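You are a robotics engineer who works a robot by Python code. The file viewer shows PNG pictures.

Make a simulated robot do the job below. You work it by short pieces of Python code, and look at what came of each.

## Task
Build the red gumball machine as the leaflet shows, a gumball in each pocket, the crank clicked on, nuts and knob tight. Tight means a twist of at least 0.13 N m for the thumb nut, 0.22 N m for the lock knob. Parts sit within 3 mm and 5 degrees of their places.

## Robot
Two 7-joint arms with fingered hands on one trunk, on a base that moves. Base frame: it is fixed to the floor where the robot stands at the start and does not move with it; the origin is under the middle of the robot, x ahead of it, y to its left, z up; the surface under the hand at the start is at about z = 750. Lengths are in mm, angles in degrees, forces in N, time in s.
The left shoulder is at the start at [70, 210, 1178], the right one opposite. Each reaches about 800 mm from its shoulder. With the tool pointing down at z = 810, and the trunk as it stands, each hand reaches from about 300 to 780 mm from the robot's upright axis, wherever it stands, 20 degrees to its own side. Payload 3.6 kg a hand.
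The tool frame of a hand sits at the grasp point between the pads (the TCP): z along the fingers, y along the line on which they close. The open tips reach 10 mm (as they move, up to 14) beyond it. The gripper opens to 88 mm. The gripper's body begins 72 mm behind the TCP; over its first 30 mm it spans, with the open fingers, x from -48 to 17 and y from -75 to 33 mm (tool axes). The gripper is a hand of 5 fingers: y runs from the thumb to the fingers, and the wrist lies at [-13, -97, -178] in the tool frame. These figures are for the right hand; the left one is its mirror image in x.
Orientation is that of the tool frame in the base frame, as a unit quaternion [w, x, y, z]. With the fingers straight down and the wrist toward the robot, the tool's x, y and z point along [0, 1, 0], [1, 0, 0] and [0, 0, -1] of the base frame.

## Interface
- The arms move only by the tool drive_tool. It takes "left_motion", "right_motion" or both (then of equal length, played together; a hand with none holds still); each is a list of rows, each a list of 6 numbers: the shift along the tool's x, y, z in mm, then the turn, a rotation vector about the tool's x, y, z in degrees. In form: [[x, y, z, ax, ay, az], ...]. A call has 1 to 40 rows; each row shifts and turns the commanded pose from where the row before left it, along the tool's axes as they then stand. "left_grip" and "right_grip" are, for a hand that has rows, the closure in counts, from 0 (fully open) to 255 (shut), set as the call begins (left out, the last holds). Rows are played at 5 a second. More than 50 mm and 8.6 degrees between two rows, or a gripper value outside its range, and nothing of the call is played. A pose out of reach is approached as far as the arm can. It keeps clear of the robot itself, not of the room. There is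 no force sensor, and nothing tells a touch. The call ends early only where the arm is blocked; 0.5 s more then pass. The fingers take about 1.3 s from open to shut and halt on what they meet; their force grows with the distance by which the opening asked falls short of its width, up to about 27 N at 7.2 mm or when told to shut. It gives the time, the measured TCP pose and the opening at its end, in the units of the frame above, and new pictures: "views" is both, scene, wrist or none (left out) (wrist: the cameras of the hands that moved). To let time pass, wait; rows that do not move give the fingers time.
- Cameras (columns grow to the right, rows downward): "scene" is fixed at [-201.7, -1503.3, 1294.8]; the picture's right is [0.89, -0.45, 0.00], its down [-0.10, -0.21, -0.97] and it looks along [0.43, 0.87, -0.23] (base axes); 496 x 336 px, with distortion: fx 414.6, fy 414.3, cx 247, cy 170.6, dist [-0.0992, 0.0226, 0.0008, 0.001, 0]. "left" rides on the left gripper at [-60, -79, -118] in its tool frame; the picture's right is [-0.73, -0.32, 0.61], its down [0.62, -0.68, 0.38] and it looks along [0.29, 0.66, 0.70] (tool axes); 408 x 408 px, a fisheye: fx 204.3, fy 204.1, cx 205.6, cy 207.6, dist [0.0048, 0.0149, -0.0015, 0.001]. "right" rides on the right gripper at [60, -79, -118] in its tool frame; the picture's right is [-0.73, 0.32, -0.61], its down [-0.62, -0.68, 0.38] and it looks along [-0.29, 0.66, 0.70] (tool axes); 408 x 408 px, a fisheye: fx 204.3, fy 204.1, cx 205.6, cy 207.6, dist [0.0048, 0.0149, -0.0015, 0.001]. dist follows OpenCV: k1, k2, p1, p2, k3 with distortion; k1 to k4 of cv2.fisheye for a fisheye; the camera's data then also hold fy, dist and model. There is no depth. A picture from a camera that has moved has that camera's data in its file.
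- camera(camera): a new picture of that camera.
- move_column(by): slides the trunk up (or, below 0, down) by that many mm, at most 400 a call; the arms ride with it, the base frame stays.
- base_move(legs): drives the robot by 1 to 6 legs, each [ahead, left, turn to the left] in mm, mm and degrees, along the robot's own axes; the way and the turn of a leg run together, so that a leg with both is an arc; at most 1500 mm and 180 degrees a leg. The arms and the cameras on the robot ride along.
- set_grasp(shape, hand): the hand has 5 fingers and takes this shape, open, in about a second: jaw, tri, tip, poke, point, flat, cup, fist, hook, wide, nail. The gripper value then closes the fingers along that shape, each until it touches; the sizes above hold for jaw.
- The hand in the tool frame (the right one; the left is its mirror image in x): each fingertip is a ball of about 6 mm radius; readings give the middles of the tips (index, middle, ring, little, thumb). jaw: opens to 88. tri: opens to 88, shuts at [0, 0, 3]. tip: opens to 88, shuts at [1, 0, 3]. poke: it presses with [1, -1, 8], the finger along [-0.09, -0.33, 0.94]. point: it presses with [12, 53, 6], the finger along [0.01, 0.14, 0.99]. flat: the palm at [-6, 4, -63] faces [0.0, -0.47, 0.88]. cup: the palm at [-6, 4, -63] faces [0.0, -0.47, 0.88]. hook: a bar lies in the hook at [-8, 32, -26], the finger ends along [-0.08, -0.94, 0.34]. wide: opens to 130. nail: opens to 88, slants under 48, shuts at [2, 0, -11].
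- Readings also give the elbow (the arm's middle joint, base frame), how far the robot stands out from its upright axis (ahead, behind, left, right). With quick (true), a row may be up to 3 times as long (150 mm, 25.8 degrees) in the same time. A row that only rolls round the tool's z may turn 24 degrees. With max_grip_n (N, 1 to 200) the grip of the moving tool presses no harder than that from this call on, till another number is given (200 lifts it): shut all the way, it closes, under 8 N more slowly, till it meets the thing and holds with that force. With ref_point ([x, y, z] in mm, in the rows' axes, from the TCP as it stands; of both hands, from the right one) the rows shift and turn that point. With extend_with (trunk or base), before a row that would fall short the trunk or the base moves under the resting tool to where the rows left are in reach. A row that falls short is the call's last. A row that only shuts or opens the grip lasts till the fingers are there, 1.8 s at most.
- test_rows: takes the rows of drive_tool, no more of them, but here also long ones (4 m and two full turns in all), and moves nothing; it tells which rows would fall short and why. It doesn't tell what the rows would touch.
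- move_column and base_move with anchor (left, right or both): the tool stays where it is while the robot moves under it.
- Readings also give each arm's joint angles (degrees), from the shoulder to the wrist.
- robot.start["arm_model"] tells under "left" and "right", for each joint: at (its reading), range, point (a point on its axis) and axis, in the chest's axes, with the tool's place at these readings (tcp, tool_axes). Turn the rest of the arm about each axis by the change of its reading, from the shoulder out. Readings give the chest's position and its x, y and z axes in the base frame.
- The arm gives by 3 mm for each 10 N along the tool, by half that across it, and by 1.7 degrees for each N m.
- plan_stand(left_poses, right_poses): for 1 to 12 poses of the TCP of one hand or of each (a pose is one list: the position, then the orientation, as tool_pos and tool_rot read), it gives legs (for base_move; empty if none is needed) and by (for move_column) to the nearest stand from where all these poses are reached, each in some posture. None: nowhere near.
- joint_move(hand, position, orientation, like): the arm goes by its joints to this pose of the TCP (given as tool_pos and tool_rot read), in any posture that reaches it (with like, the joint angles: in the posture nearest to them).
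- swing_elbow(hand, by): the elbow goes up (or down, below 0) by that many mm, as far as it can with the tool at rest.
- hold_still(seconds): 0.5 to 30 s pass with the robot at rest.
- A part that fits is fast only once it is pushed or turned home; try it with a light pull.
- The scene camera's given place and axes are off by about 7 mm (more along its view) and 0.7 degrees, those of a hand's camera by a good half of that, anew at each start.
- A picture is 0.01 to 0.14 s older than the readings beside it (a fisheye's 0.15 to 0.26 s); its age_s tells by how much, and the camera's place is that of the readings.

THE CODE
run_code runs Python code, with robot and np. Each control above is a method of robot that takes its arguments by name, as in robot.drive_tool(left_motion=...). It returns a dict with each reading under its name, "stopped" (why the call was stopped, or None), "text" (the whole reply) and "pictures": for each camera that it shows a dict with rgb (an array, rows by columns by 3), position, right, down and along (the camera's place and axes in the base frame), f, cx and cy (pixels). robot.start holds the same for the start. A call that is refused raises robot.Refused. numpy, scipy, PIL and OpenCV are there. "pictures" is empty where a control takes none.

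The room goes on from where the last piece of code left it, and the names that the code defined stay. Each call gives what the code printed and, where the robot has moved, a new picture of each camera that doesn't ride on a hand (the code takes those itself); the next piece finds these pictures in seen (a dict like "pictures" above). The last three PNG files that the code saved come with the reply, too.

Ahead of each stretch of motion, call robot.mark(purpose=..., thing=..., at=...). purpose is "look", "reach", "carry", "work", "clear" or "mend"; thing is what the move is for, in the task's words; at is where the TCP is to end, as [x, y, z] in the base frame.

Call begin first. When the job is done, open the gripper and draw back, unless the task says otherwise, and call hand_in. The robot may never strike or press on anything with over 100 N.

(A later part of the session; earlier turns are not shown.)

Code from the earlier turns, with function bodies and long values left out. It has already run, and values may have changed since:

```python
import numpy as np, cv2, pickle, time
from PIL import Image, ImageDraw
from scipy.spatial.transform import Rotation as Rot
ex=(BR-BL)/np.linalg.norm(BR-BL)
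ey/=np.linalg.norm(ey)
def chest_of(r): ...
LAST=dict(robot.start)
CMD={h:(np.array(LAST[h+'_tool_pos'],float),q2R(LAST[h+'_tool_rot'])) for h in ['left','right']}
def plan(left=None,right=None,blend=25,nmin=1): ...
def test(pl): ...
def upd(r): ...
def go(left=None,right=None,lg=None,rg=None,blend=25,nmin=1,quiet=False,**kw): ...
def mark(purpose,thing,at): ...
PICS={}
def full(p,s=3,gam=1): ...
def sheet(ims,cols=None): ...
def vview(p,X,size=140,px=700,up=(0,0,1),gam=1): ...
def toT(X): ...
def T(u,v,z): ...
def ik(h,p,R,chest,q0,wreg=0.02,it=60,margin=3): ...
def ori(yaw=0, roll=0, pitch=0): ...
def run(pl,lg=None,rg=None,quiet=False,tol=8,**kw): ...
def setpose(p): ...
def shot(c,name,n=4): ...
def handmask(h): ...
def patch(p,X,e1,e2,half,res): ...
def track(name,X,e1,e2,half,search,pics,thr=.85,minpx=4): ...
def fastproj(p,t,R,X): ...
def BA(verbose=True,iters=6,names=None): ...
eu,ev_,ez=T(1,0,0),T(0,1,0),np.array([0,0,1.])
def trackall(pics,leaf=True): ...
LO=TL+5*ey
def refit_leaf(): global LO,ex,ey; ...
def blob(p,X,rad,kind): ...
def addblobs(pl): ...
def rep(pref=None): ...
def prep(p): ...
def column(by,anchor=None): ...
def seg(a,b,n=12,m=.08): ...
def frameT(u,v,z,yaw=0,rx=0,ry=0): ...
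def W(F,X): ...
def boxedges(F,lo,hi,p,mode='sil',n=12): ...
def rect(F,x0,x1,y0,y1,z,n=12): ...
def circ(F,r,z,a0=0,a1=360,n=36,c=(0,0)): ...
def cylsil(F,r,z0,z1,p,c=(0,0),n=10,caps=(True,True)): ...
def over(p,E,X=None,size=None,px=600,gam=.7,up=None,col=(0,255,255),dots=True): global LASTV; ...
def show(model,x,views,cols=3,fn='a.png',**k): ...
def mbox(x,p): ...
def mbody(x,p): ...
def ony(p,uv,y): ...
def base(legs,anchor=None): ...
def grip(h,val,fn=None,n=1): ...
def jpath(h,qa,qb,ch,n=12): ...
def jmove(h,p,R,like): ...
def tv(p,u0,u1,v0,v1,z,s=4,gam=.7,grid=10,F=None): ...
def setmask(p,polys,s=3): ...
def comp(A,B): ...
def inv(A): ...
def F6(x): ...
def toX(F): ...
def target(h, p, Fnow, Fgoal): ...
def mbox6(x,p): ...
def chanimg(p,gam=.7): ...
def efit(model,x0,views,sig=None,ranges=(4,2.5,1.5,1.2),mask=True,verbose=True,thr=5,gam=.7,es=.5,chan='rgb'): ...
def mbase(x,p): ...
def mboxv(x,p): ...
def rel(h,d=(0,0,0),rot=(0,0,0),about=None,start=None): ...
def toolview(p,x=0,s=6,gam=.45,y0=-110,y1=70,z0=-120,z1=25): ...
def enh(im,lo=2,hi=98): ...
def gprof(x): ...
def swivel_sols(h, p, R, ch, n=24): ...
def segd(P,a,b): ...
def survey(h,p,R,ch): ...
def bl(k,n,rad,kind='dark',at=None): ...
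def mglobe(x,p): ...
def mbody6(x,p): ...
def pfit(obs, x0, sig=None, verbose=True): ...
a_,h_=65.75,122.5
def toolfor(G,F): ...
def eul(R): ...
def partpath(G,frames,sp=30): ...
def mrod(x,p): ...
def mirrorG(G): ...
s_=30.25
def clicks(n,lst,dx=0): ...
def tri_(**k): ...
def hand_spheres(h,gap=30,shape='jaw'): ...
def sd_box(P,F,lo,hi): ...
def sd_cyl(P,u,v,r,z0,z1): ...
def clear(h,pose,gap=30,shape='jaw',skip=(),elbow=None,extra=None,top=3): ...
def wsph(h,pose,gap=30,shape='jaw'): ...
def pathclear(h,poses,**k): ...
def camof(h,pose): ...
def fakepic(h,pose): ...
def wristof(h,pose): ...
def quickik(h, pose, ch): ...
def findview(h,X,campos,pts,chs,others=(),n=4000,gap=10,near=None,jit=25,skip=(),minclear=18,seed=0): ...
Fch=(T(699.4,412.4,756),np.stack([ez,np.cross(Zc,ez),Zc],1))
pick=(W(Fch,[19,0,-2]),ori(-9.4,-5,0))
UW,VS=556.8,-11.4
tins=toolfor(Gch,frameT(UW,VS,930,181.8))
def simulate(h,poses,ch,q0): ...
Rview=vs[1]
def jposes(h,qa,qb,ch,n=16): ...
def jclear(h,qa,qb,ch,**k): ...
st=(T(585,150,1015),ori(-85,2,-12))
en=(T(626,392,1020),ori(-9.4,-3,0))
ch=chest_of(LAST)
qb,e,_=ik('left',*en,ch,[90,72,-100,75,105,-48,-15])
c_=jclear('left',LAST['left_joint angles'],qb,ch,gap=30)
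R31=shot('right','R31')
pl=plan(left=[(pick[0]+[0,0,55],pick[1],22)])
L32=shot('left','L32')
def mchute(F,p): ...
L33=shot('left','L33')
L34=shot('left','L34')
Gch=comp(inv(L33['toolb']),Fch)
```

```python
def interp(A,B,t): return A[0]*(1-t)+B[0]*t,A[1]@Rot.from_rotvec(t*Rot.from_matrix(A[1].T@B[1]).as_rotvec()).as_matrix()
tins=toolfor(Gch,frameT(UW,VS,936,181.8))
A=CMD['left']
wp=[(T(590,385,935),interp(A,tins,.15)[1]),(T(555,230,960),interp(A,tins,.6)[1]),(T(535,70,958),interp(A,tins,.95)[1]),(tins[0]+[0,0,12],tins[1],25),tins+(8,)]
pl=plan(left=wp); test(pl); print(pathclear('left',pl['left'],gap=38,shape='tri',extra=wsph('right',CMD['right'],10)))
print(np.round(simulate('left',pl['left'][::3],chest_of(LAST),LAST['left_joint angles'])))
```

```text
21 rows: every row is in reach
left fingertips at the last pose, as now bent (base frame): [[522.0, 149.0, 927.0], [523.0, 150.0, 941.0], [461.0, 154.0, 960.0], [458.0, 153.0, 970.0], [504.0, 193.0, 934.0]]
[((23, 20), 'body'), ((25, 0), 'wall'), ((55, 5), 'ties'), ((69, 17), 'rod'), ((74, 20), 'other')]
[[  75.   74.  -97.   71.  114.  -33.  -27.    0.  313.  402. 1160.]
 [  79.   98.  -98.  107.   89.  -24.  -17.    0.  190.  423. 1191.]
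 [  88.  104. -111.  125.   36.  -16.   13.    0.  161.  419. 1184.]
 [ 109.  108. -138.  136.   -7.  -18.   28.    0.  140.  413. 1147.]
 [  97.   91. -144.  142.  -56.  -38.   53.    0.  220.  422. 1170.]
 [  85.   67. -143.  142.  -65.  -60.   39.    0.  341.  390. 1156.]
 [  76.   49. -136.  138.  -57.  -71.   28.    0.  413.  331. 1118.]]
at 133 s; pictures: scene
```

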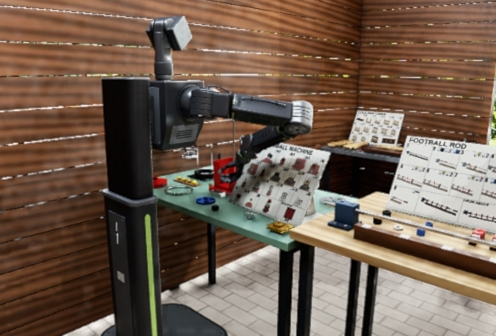

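```python
base([[-70,0,0]],'right')
A=CMD['left']
wp=[(T(580,360,925),interp(A,tins,.15)[1]),(T(555,220,955),interp(A,tins,.6)[1]),(T(535,70,958),interp(A,tins,.95)[1]),(tins[0]+[0,0,12],tins[1],25),tins+(8,)]
pl=plan(left=wp); t=test(pl); pc=pathclear('left',pl['left'],gap=38,shape='tri',extra=wsph('right',CMD['right'],10)); print(pc)
if pc[0][0][0]>12:
    run(pl)
    L35=shot('left','L35');R35=shot('right','R35')
    Fn=comp(L35['toolb'],Gch)
    sheet([over(k,mchute(Fn,PICS[k]),T(553,-11,920),130,880) for k in ('L35','R35')]).save('a.png')
```

```text
left T [627.71 407.44 869.  ] errT [0. 0. 0.] rerr [0. 0. 0.] gap 28.3 
   q [73.4, 68.7, -95.4, 62.8, 117.5, -35.7, -29.5] elbowT [ 264.89  391.22 1151.3 ]
right T [ 442.5  -116.17  884.1 ] errT [0. 0. 0.] rerr [0. 0. 0.] gap 9.5 
   q [80.2, 44.6, -110.2, 110.9, 103.2, -38.2, 89.7] elbowT [ 370.66 -499.69 1140.  ]
t 135.4 chestT [  67.7   -92.51 1193.5 ] stopped None
[618.0, 267.0, 599.0, 476.0] [93.4, -67.9, 19.6]
20 rows: every row is in reach
left fingertips at the last pose, as now bent (base frame): [[520.0, 149.0, 924.0], [521.0, 150.0, 938.0], [458.0, 154.0, 957.0], [455.0, 153.0, 967.0], [502.0, 193.0, 932.0]]
[((23, 19), 'body'), ((36, 0), 'wall'), ((51, 3), 'ties'), ((69, 16), 'rod'), ((73, 19), 'other')]
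left T [536.56 -10.83 932.6 ] errT [-0.63 -0.18  0.8 ] rerr [ 0.06  0.16 -0.28] gap 28.2 
   q [61.4, 52.6, -110.5, 126.1, -54.9, -51.3, 26.9] elbowT [ 311.4   339.84 1086.4 ]
t 140.6 chestT [  68.3   -94.73 1193.4 ] stopped None
at 141 s; pictures: scene, a.png
```

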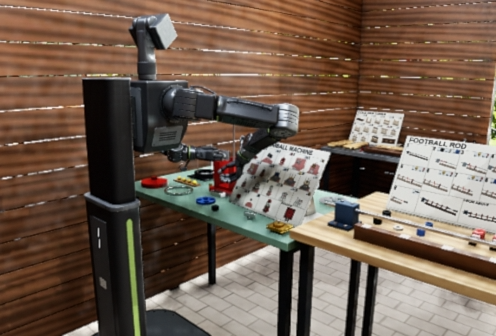

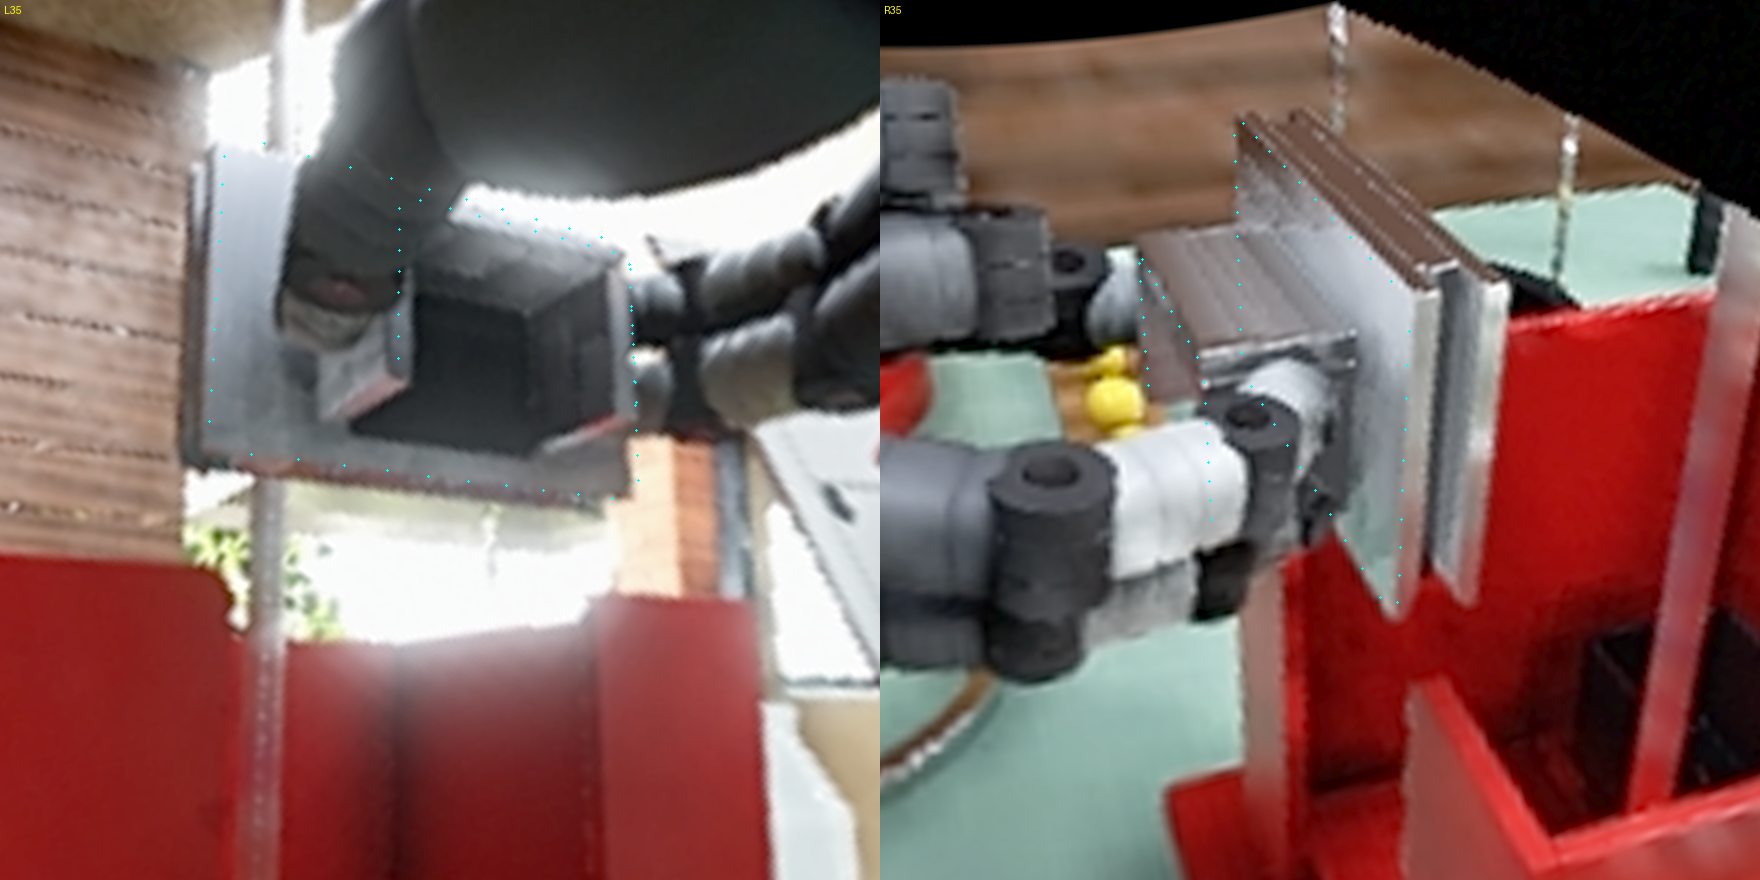

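```python
sheet([over('R35',[],T(557,-35,918),100,950,.75),over('L35',[],T(555,-11,920),110,950,.6)]).save('a.png')
```

```text
at 141 s; pictures: a.png
```

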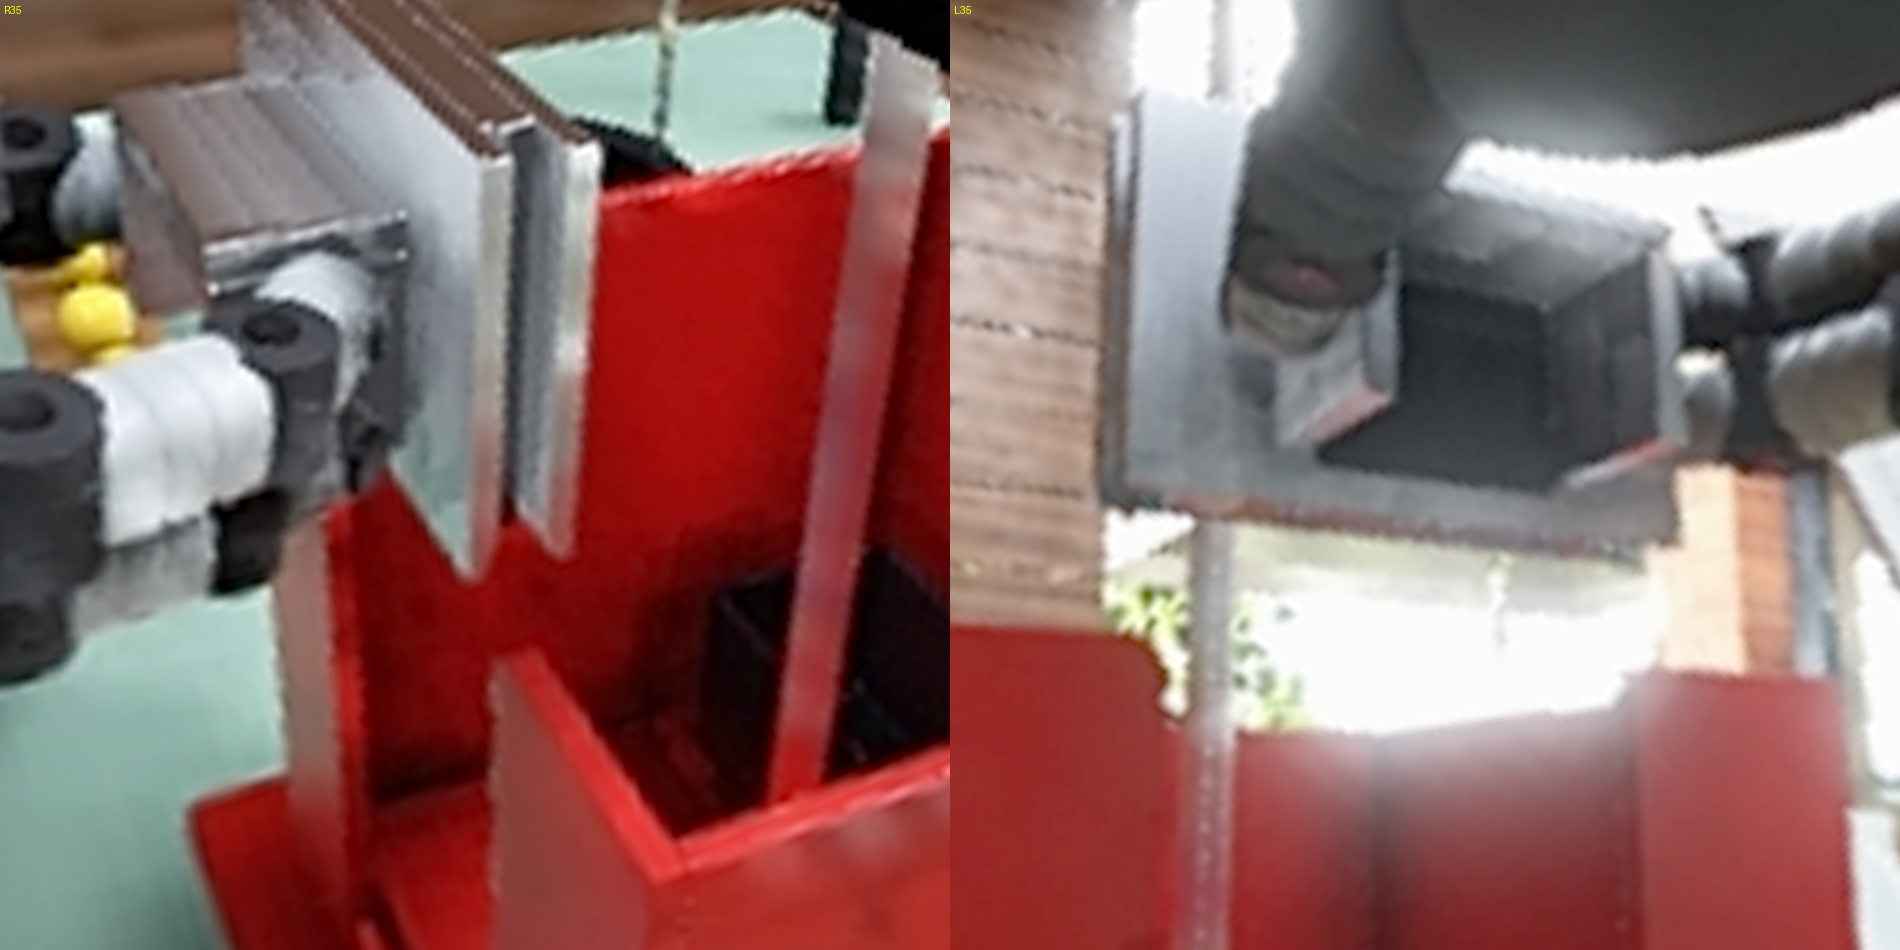

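```python
ln=lambda A,B:(A,B)
def bodylines():
    return dict(topF=((a_,-a_,h_),(a_,a_,h_)),topB=((a_-4.3,-a_,h_),(a_-4.3,a_,h_)),slR=((a_,s_,0),(a_,s_,h_)),slL=((a_,-s_,0),(a_,-s_,h_)),left=((a_,-a_,h_),(-a_,-a_,h_)),vR=((a_,a_,0),(a_,a_,h_)),vL=((a_,-a_,0),(a_,-a_,h_)),right=((a_,a_,h_),(-a_,a_,h_)))
BLn=bodylines()
ob_b=clicks('R35',[((510,672),BLn['topF']),((640,868),BLn['topF']),((545,655),BLn['topB']),((678,845),BLn['topB']),((493,690),BLn['slR']),((497,940),BLn['slR']),((654,886),(a_,a_,h_)),((328,520),BLn['slL']),((343,900),BLn['slL']),((610,190),BLn['left']),((860,140),BLn['left']),((940,777),BLn['right'])])+\
 clicks('L35',[((960,622),BLn['topF']),((1110,628),BLn['topF']),((1660,670),BLn['topF']),((1838,680),(a_,a_,h_)),((1853,930),BLn['vR']),((1642,720),BLn['slR']),((1640,930),BLn['slR']),((1168,700),BLn['slL']),((1172,930),BLn['slL'])],950)
xb35=pfit(ob_b,[621,-9.3,778.5,181.8,0,0],[3,3,3,1,.3,.3])
ob_c=clicks('R35',[((481,160),(5.6,36,22.5)),((472,583),(5.6,36,-22.5)),((603,148),(-5.6,36,22.5)),((574,556),(-5.6,36,-22.5)),((243,10),((5.6,-36,0),(5.6,-36,9))),((243,70),((5.6,-36,0),(5.6,-36,9))),((400,88),((5.6,0,22.5),(5.6,9,22.5))),((330,22),((5.6,0,22.5),(5.6,9,22.5))),((395,470),((5.6,0,-22.5),(5.6,9,-22.5)))])+\
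 clicks('L35',[((1142,95),(5.6,-36,22.5)),((1127,483),(5.6,-36,-22.5)),((1677,540),(5.6,36,-22.5)),((1300,497),((5.6,0,-22.5),(5.6,9,-22.5))),((1550,525),((5.6,0,-22.5),(5.6,9,-22.5)))],950)
xc35=pfit(ob_c,toX(Fn),[3,3,3,3,3,3])
Fslot=comp(F6(xb35),(np.array([a_-2.15,0,h_]),np.eye(3)))
def reltoslot(F,hh):
    Rr=comp(inv(Fslot),F); print('bottom ends in slot frame (front,right,up)',W(Rr,[(0,-30,-hh),(0,30,-hh)]).ravel(),'rot',np.degrees(Rot.from_matrix(Rr[1]).as_rotvec()))
reltoslot(F6(xc35),22.5); print(toX(Fslot))
```

```text
x [621.34  -8.93 777.05 182.24   0.08  -0.04] sd [0.48 0.49 0.28 0.29 0.16 0.21] 
 res [ 0.2  0.5 -0.1  0.1 -0.3  0.4 -0.4 -0.2  0.8 -0.5  0.1  0.1 -0.4  0.1 -0.5  0.1 -0.  -0.4 -0.7  0.4 -0.9 -0.3  1.7]
x [ 557.06  -10.4   936.23 -178.22   -0.44    1.57] sd [0.18 0.27 0.21 0.35 0.28 0.44] 
 res [ 0.3 -0.2 -0.4 -0.  -0.7  0.2 -0.2  0.3  0.  -0.4  0.5  0.5  0.1 -2.1  0.8 -0.1 -0.4  0.1 -1.9 -1.  -1.1]
bottom ends in slot frame (front,right,up) [  0.97 -31.08  14.     1.44  28.91  14.49] rot [ 0.46 -1.63 -0.46]
[ 557.7   -11.59  899.5  -177.76    0.08   -0.04]
at 141 s; pictures: none, as the robot has not moved
```

```python
def slotgoal(h,hh,dx=0,dy=0): return comp(Fslot,(np.array([dx,dy,h+hh]),np.eye(3)))
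t1=target('left',L35,F6(xc35),slotgoal(3,22.5))
go(left=[t1+(4,)])
L36=shot('left','L36');R36=shot('right','R36')
def chutewire(F):
    E=[]
    for x in (5.6,2.7,-2.7,-5.6): E.append(W(F,seg((x,36,-22.5),(x,36,22.5),14,0)))
    return E+[W(F,seg((5.6,-36,-22.5),(5.6,36,-22.5),20,0)),W(F,seg((5.6,-36,-22.5),(5.6,-36,22.5),14,0))]
def slotwire():
    return [W(Fslot,seg((x,y*s_,0),(x,y*a_,0),12,0)) for x in (2.15,-2.15) for y in (1,-1)]+[W(Fslot,seg((2.15,y*s_,0),(2.15,y*s_,-40),12,0)) for y in (1,-1)]
sheet([over('R36',chutewire(slotgoal(3,22.5))+slotwire(),T(557,-40,910),70,950,.75),over('L36',chutewire(slotgoal(3,22.5))+slotwire(),T(555,-11,912),100,950,.6)]).save('a.png')
```

```text
left T [538.   -11.87 919.4 ] errT [ 0.05  0.12 -0.6 ] rerr [ 0.11 -0.04 -0.11] gap 28.2 
   q [59.0, 51.0, -110.5, 123.4, -58.5, -52.9, 27.6] elbowT [ 311.65  337.53 1073.5 ]
t 141.9 chestT [  68.2  -94.7 1193.4] stopped None
at 142 s; pictures: scene, a.png
```

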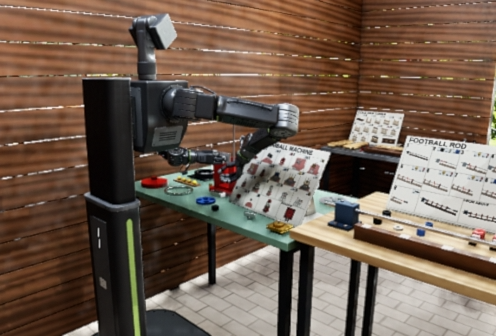

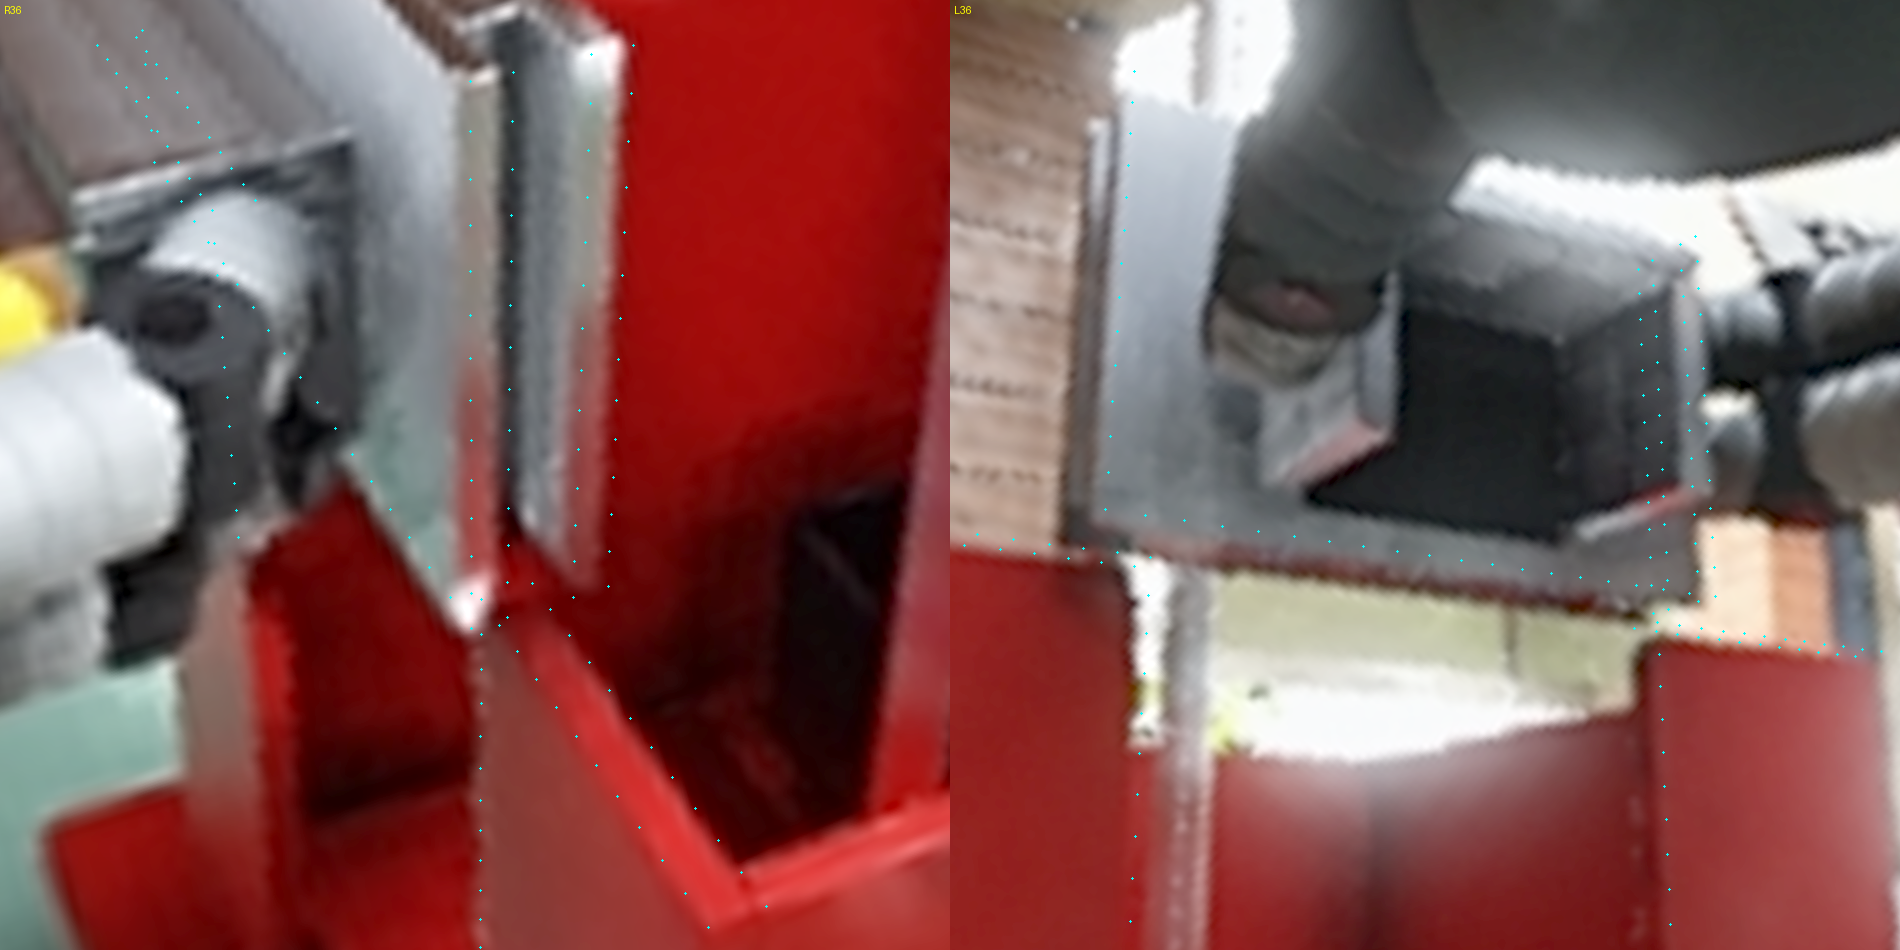

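```python
t1=rel('left',(0.8,0,-1.5)); t2=rel('left',(0,0,-11),start=t1)
go(left=[t1+(1.5,),t2+(2.5,)],blend=0)
L37=shot('left','L37');R37=shot('right','R37')
sheet([over('R37',chutewire(slotgoal(-8.5,22.5))+slotwire(),T(557,-40,905),70,950,.75),over('L37',chutewire(slotgoal(-8.5,22.5))+slotwire(),T(555,-11,905),100,950,.6)]).save('a.png')
```

```text
left T [538.1  -11.27 907.9 ] errT [-0.64  0.72  0.4 ] rerr [ 0.19 -0.05 -0.19] gap 28.0 
   q [57.5, 50.2, -110.5, 121.1, -60.7, -52.8, 29.4] elbowT [ 312.87  335.29 1068.1 ]
t 143.7 chestT [  68.13  -95.2  1193.4 ] stopped None
at 144 s; pictures: scene, a.png
```

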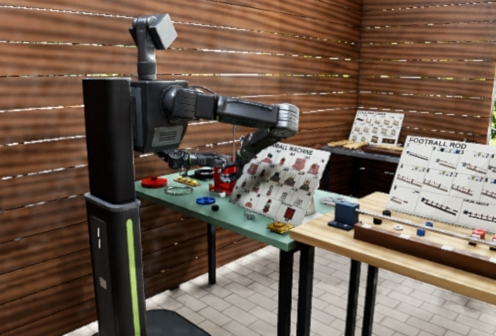

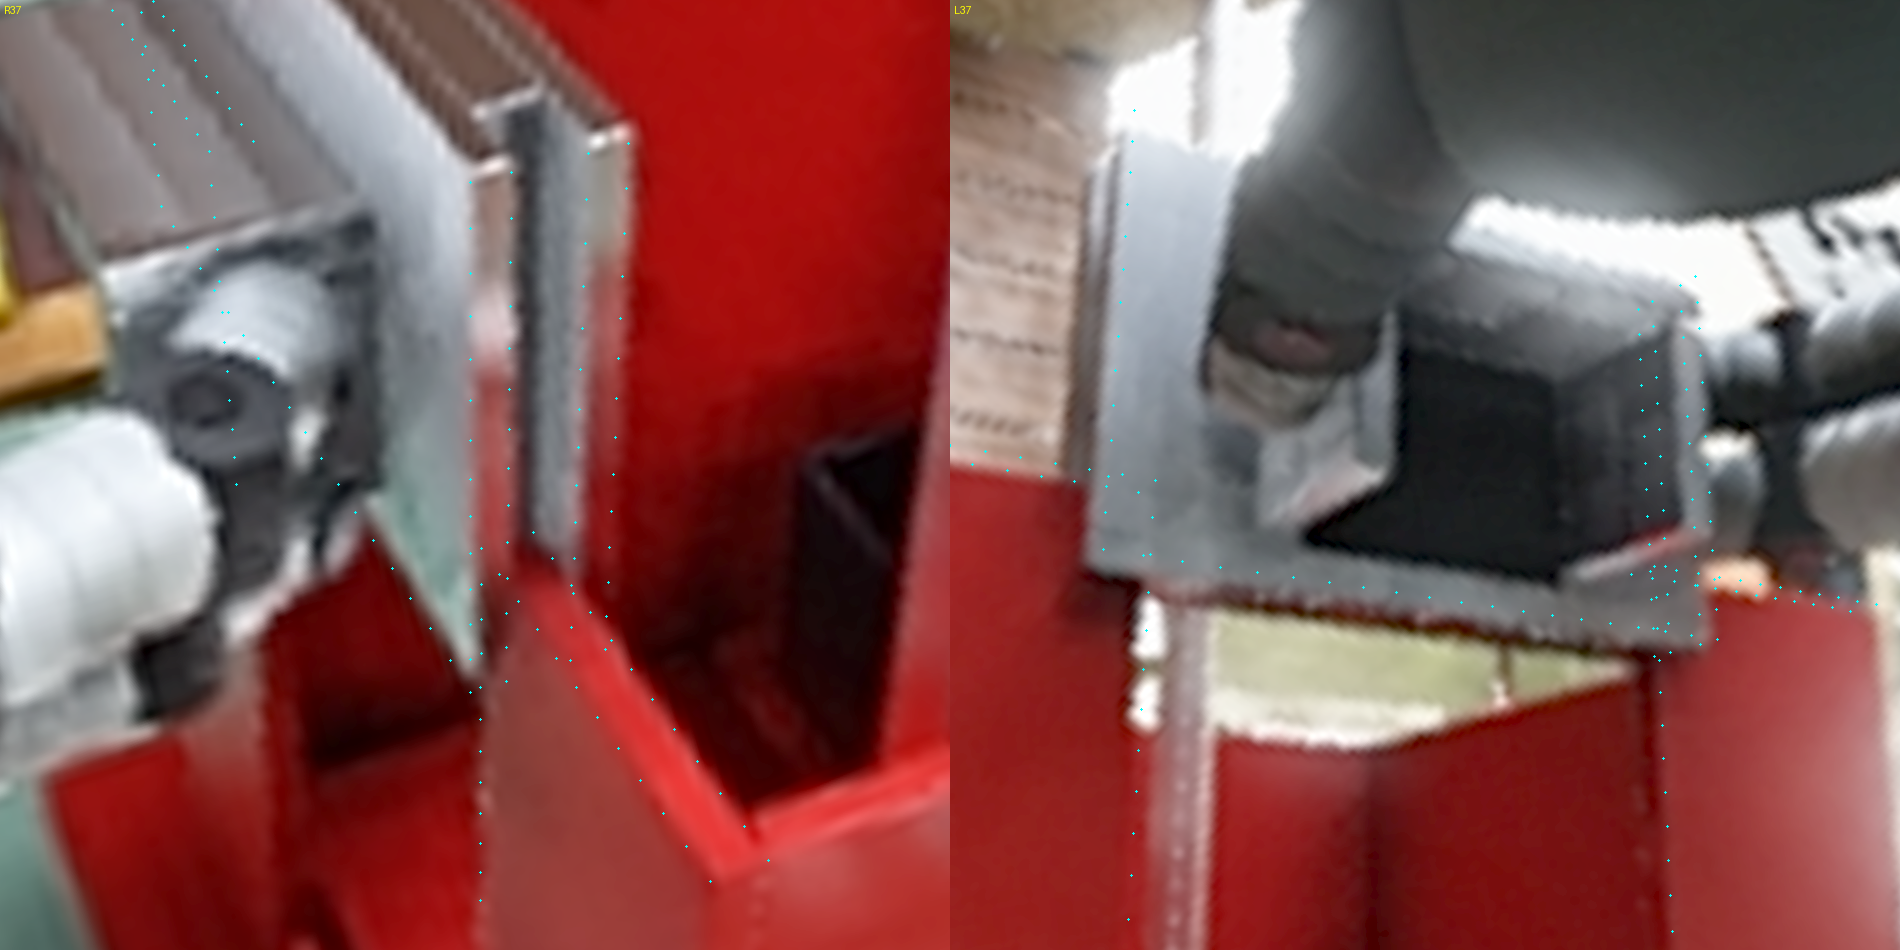

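```python
t1=rel('left',(0,0,-42)); t2=rel('left',(0.3,0,-88),(0,10,0))
pl=plan(left=[t1+(9,),t2+(7,)]); print(pathclear('left',pl['left'],gap=38,shape='tri',extra=wsph('right',CMD['right'],10)))
run(pl,max_grip_n=12)
L38=shot('left','L38');R38=shot('right','R38')
sheet([over('R38',[],T(550,-11,815),130,950,.7),over('L38',[],T(555,-11,815),130,950,.6)]).save('a.png')
```

```text
[((5, 9), 'body'), ((18, 12), 'table'), ((23, 12), 'ring'), ((29, 12), 'base'), ((45, 12), 'wheel')]
left T [537.14 -12.2  819.9 ] errT [-1.91 -0.21  0.4 ] rerr [-0.07 -0.15 -0.25] gap 32.6 
   q [52.7, 45.2, -111.5, 109.4, -61.0, -48.4, 38.7] elbowT [ 316.45  313.34 1042.8 ]
t 146.9 chestT [  67.64  -94.18 1193.1 ] stopped None
at 147 s; pictures: scene, a.png
```

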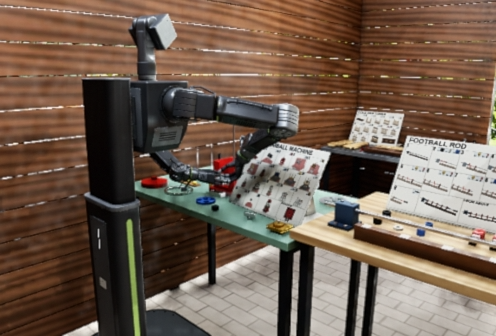

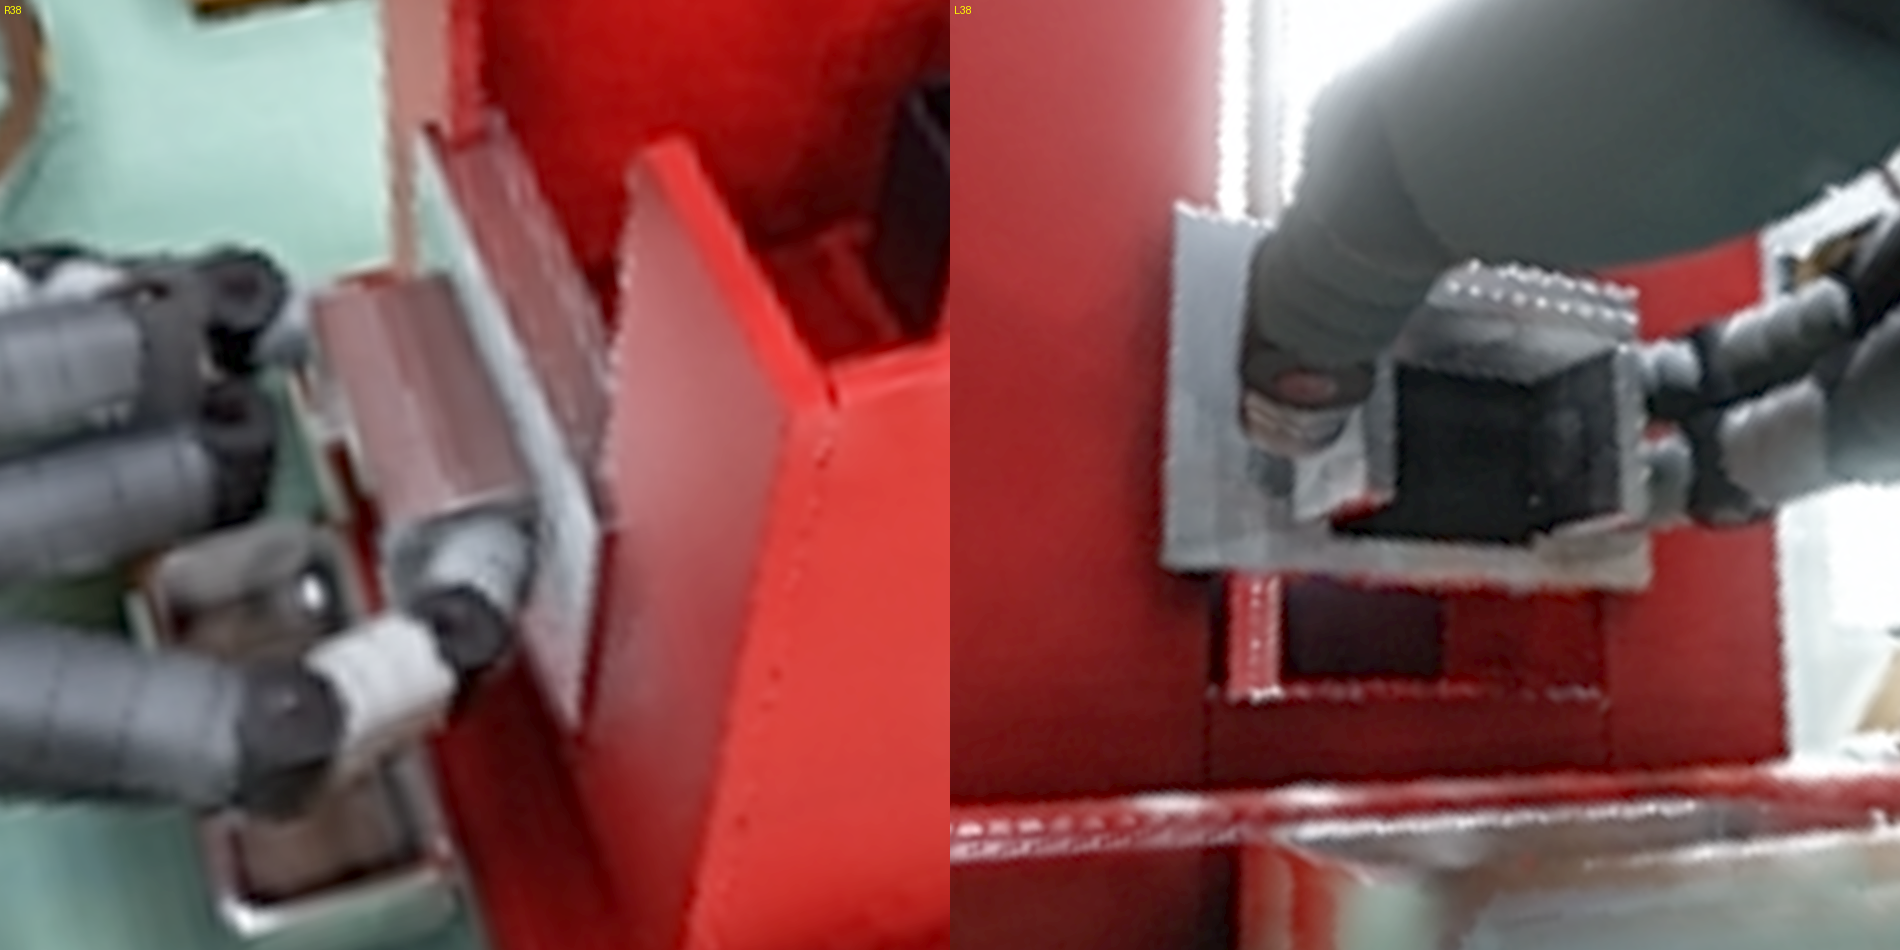

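```python
t2=rel('left',(0,0,-15),(0,4,0))
pl=plan(left=[t2+(5,)]); print(pathclear('left',pl['left'],gap=38,shape='tri')); run(pl)
mark('clear','chute',T(500,30,870))
grip('left',100,200)
L39=shot('left','L39');R39=shot('right','R39')
sheet([over('R39',[],T(550,-11,815),130,950,.7),over('L39',[],T(555,-11,815),130,950,.6)]).save('a.png')
XM=T(392,-480,770)
sheet([over(k,[],XM,125,600,.7,up=eu if k in('lf2','lf1','lf0','R25') else None) for k in ('lf0','lf1','lf2','R0','L15','R25')],3).save('b.png')
```

```text
[((4, 2), 'body'), ((13, 3), 'table'), ((14, 3), 'base'), ((21, 2), 'ring'), ((35, 3), 'wheel')]
left T [537.17 -12.11 805.9 ] errT [-1.88 -0.12  1.4 ] rerr [ 0.02 -0.36 -0.15] gap 31.5 
   q [53.5, 44.3, -112.6, 108.2, -57.8, -46.8, 39.9] elbowT [ 321.23  308.89 1043.7 ]
t 148.1 chestT [  67.49  -95.51 1192.7 ] stopped None
left gap 55.9 [[-7.5, 32.4, 3.6], [6.9, 33.3, 4.1], [20.1, -6.0, -45.7], [30.6, -6.8, -51.8], [0.0, -33.7, 2.4]] T [537.89 -10.98 804.6 ] t 149.7 None
at 150 s; pictures: scene, a.png, b.png
```

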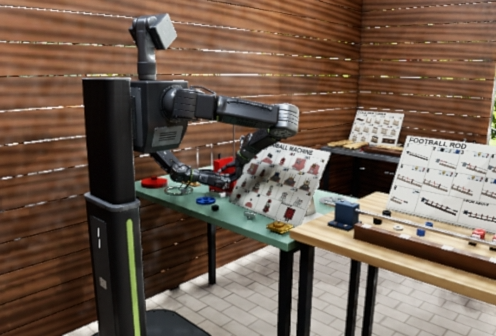

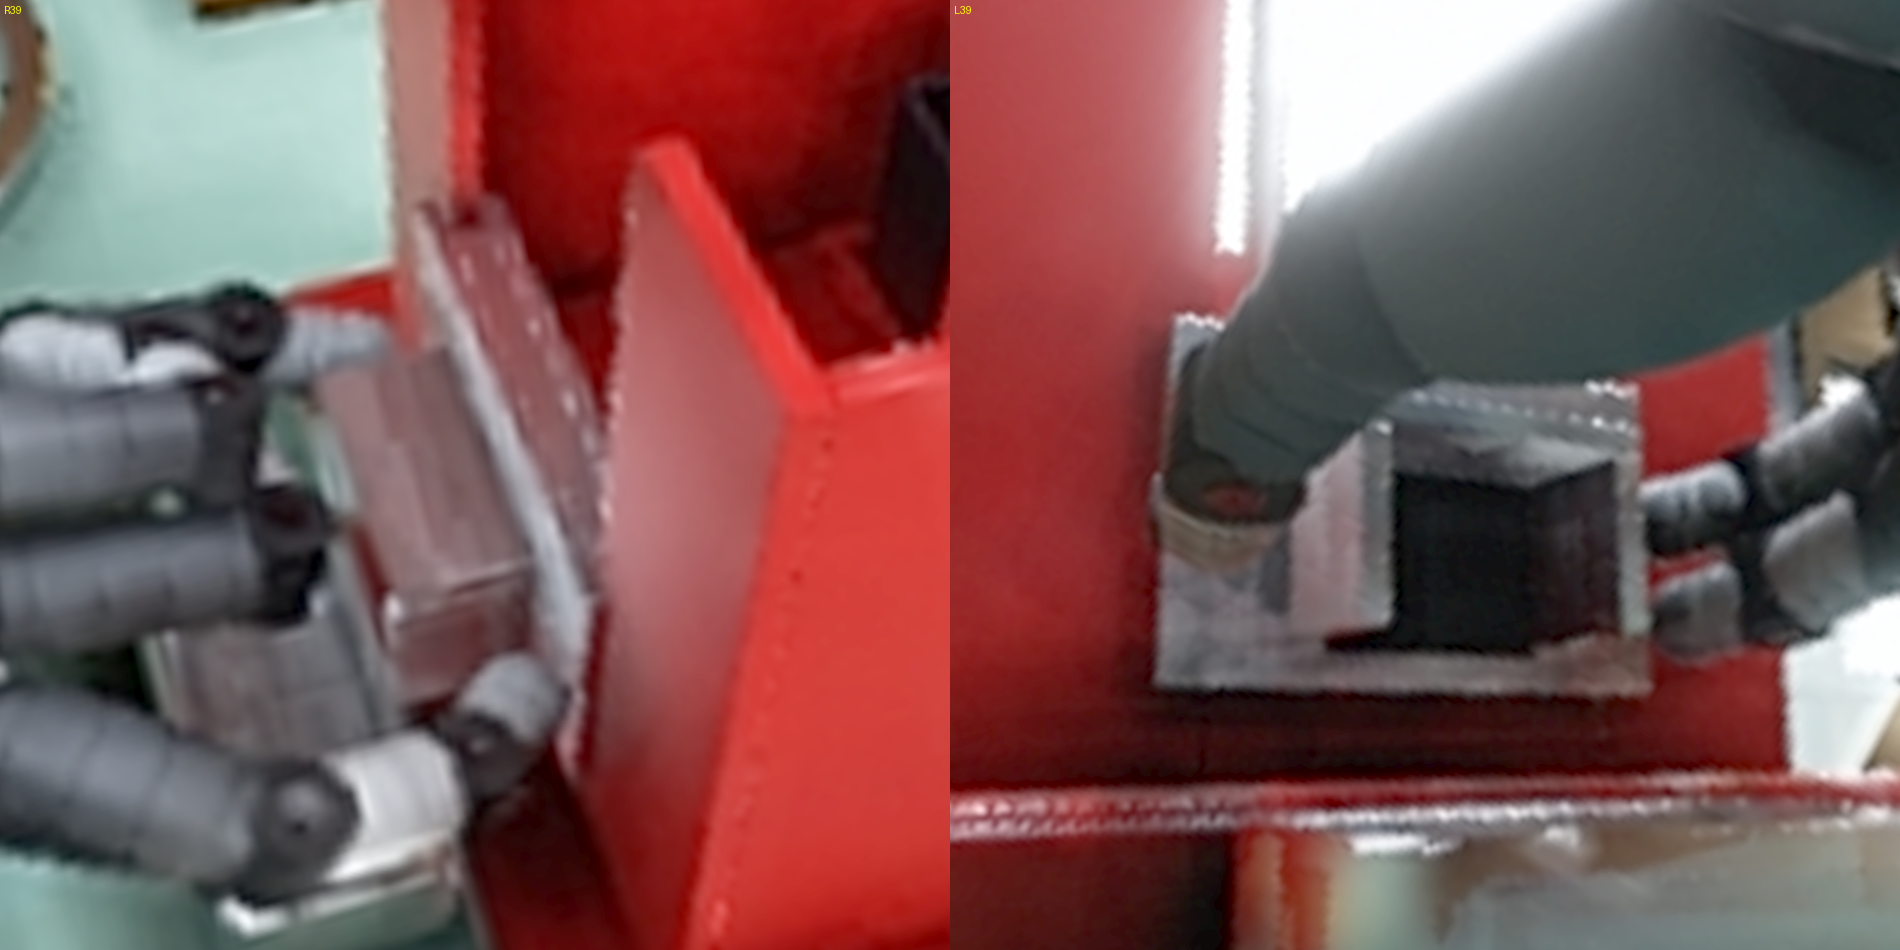

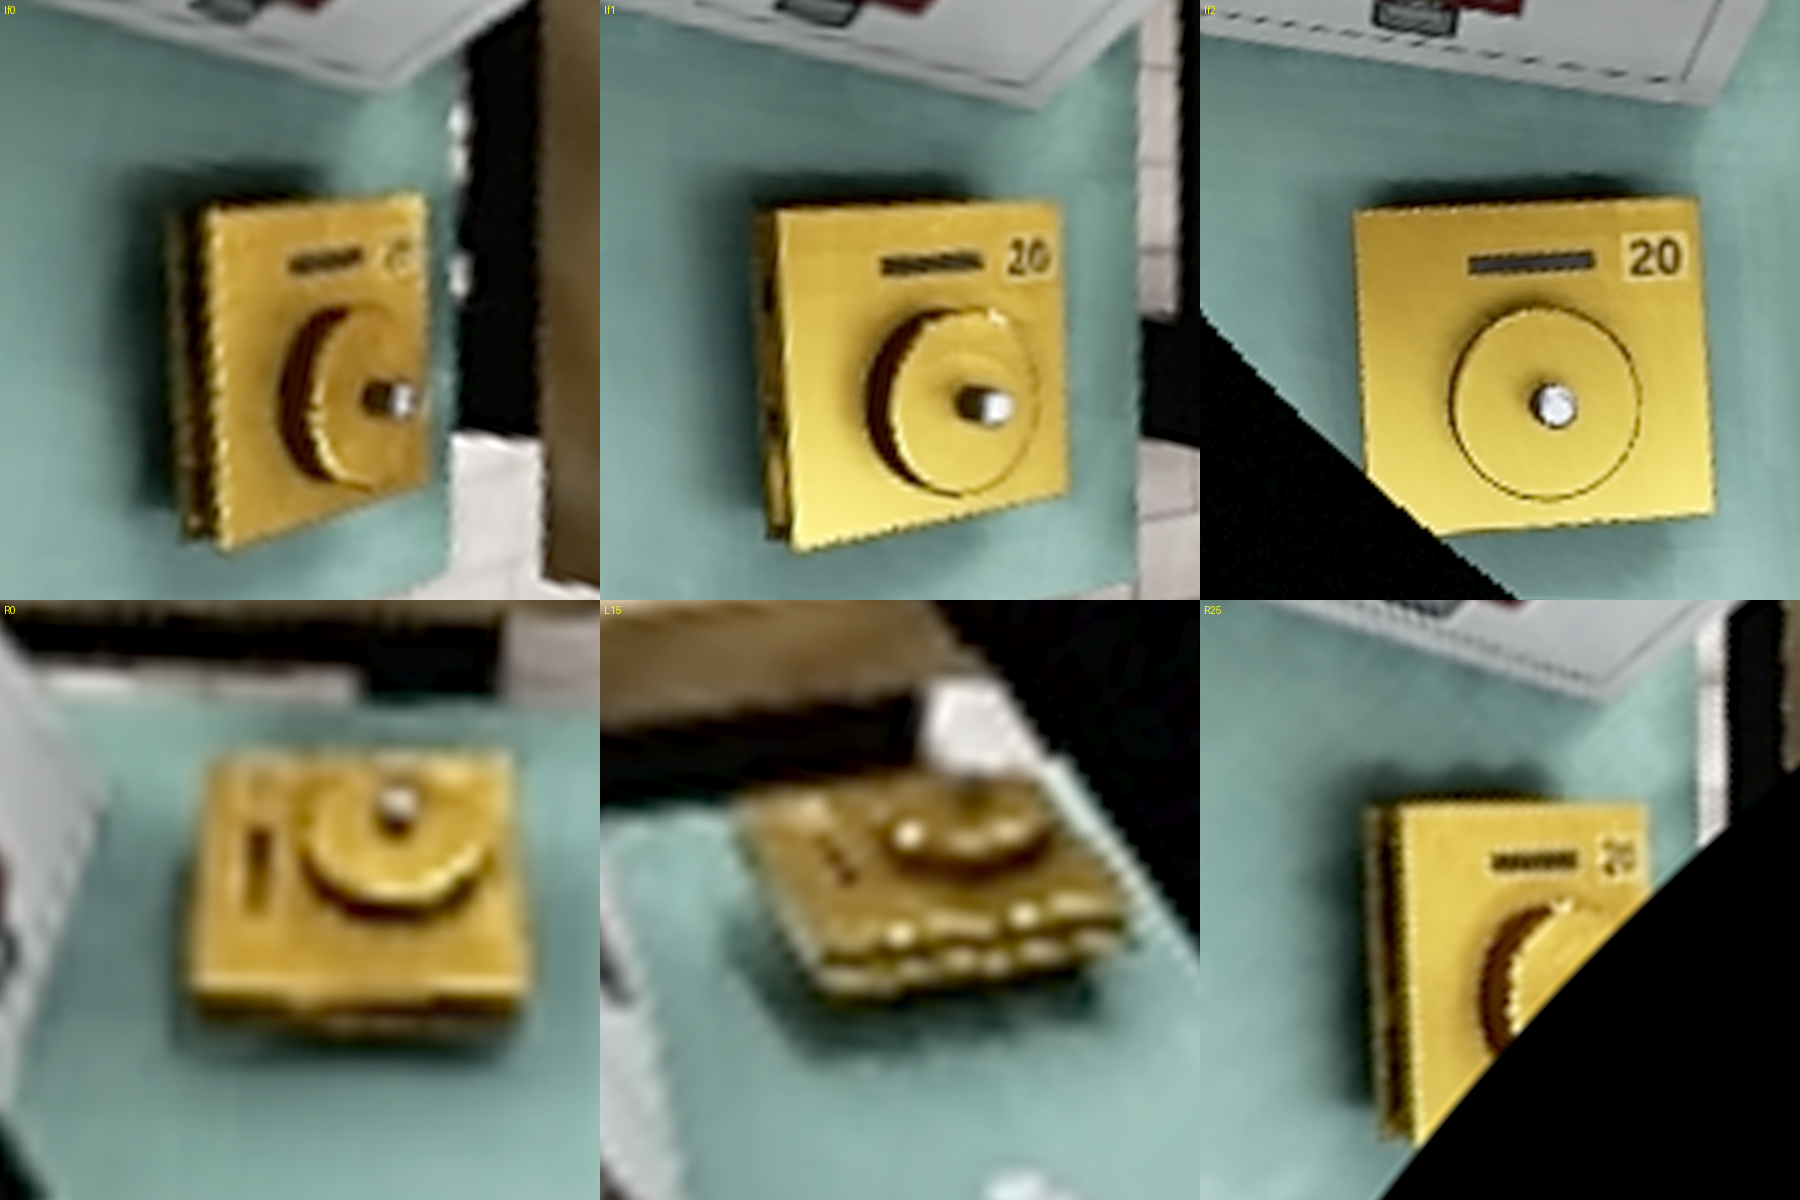

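```python
m1=tri_(lf0=(208,207),lf1=(175,209),lf2=(153,212),R25=(203,205))
m2=tri_(lf0=(428,192),lf1=(462,200),lf2=(499,198),R25=(450,202))
m3=tri_(lf0=(435,480),lf1=(471,490),lf2=(517,513))
m4=tri_(lf0=(222,550),lf1=(193,550))
ms=tri_(lf0=(403,400),lf1=(396,406),lf2=(355,406))
mb=tri_(lf0=(165,215),lf1=(153,210),R25=(163,205))
print([np.linalg.norm(a-b) for a,b in ((m1,m2),(m2,m3),(m3,m4),(m4,m1))])
def mdial(x,p): return [circ(frameT(x[0],x[1],x[2]),x[3],0)]
xd=efit(mdial,[385,-484,781,20],['lf0','lf1','lf2'],[3,3,3,1])
XK=T(402,-312,772)
sheet([over(k,[],XK,80,450,.7) for k in ('lf0','lf1','R1','R3','R25','L15','S0','R0')],4).save('a.png')
sheet([over('lf2',[],ms,30,600,.8,up=eu),over('lf1',[],ms,30,600,.8,up=eu),Image.fromarray(vview(R31,LO+80*ex+113*ey,36,600,up=-ey)),Image.fromarray(vview(PICS['lf0'],LO+80*ex+107*ey,30,600,up=-ey)),Image.fromarray(vview(R31,LO+50*ex+137*ey,36,600,up=-ey))],3).save('b.png')
```

```text
[ 410.45 -449.71  772.02] [0.76, 0.46, 0.76, 0.72]
[ 413.96 -521.65  774.39] [0.41, 0.31, 0.51, 0.57]
[ 347.93 -525.48  773.41] [0.36, 0.17, 0.63]
[ 343.7  -453.16  771.65] [0.16, 0.22]
[ 371.62 -487.83  791.17] [0.28, 0.51, 0.23]
[ 410.44 -451.59  758.79] [0.45, 0.03, 0.49]
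[np.float64(72.06986778248346), np.float64(66.1508919137525), np.float64(72.46335340945392), np.float64(66.83604886688474)]
x [ 384.3  -483.58  782.45   17.94] 
 sd [0.16 0.3  0.48 0.13] 
 {'lf0': (26, 0.47), 'lf1': (29, 0.38), 'lf2': (23, 0.24)}
at 150 s; pictures: a.png, b.png
```

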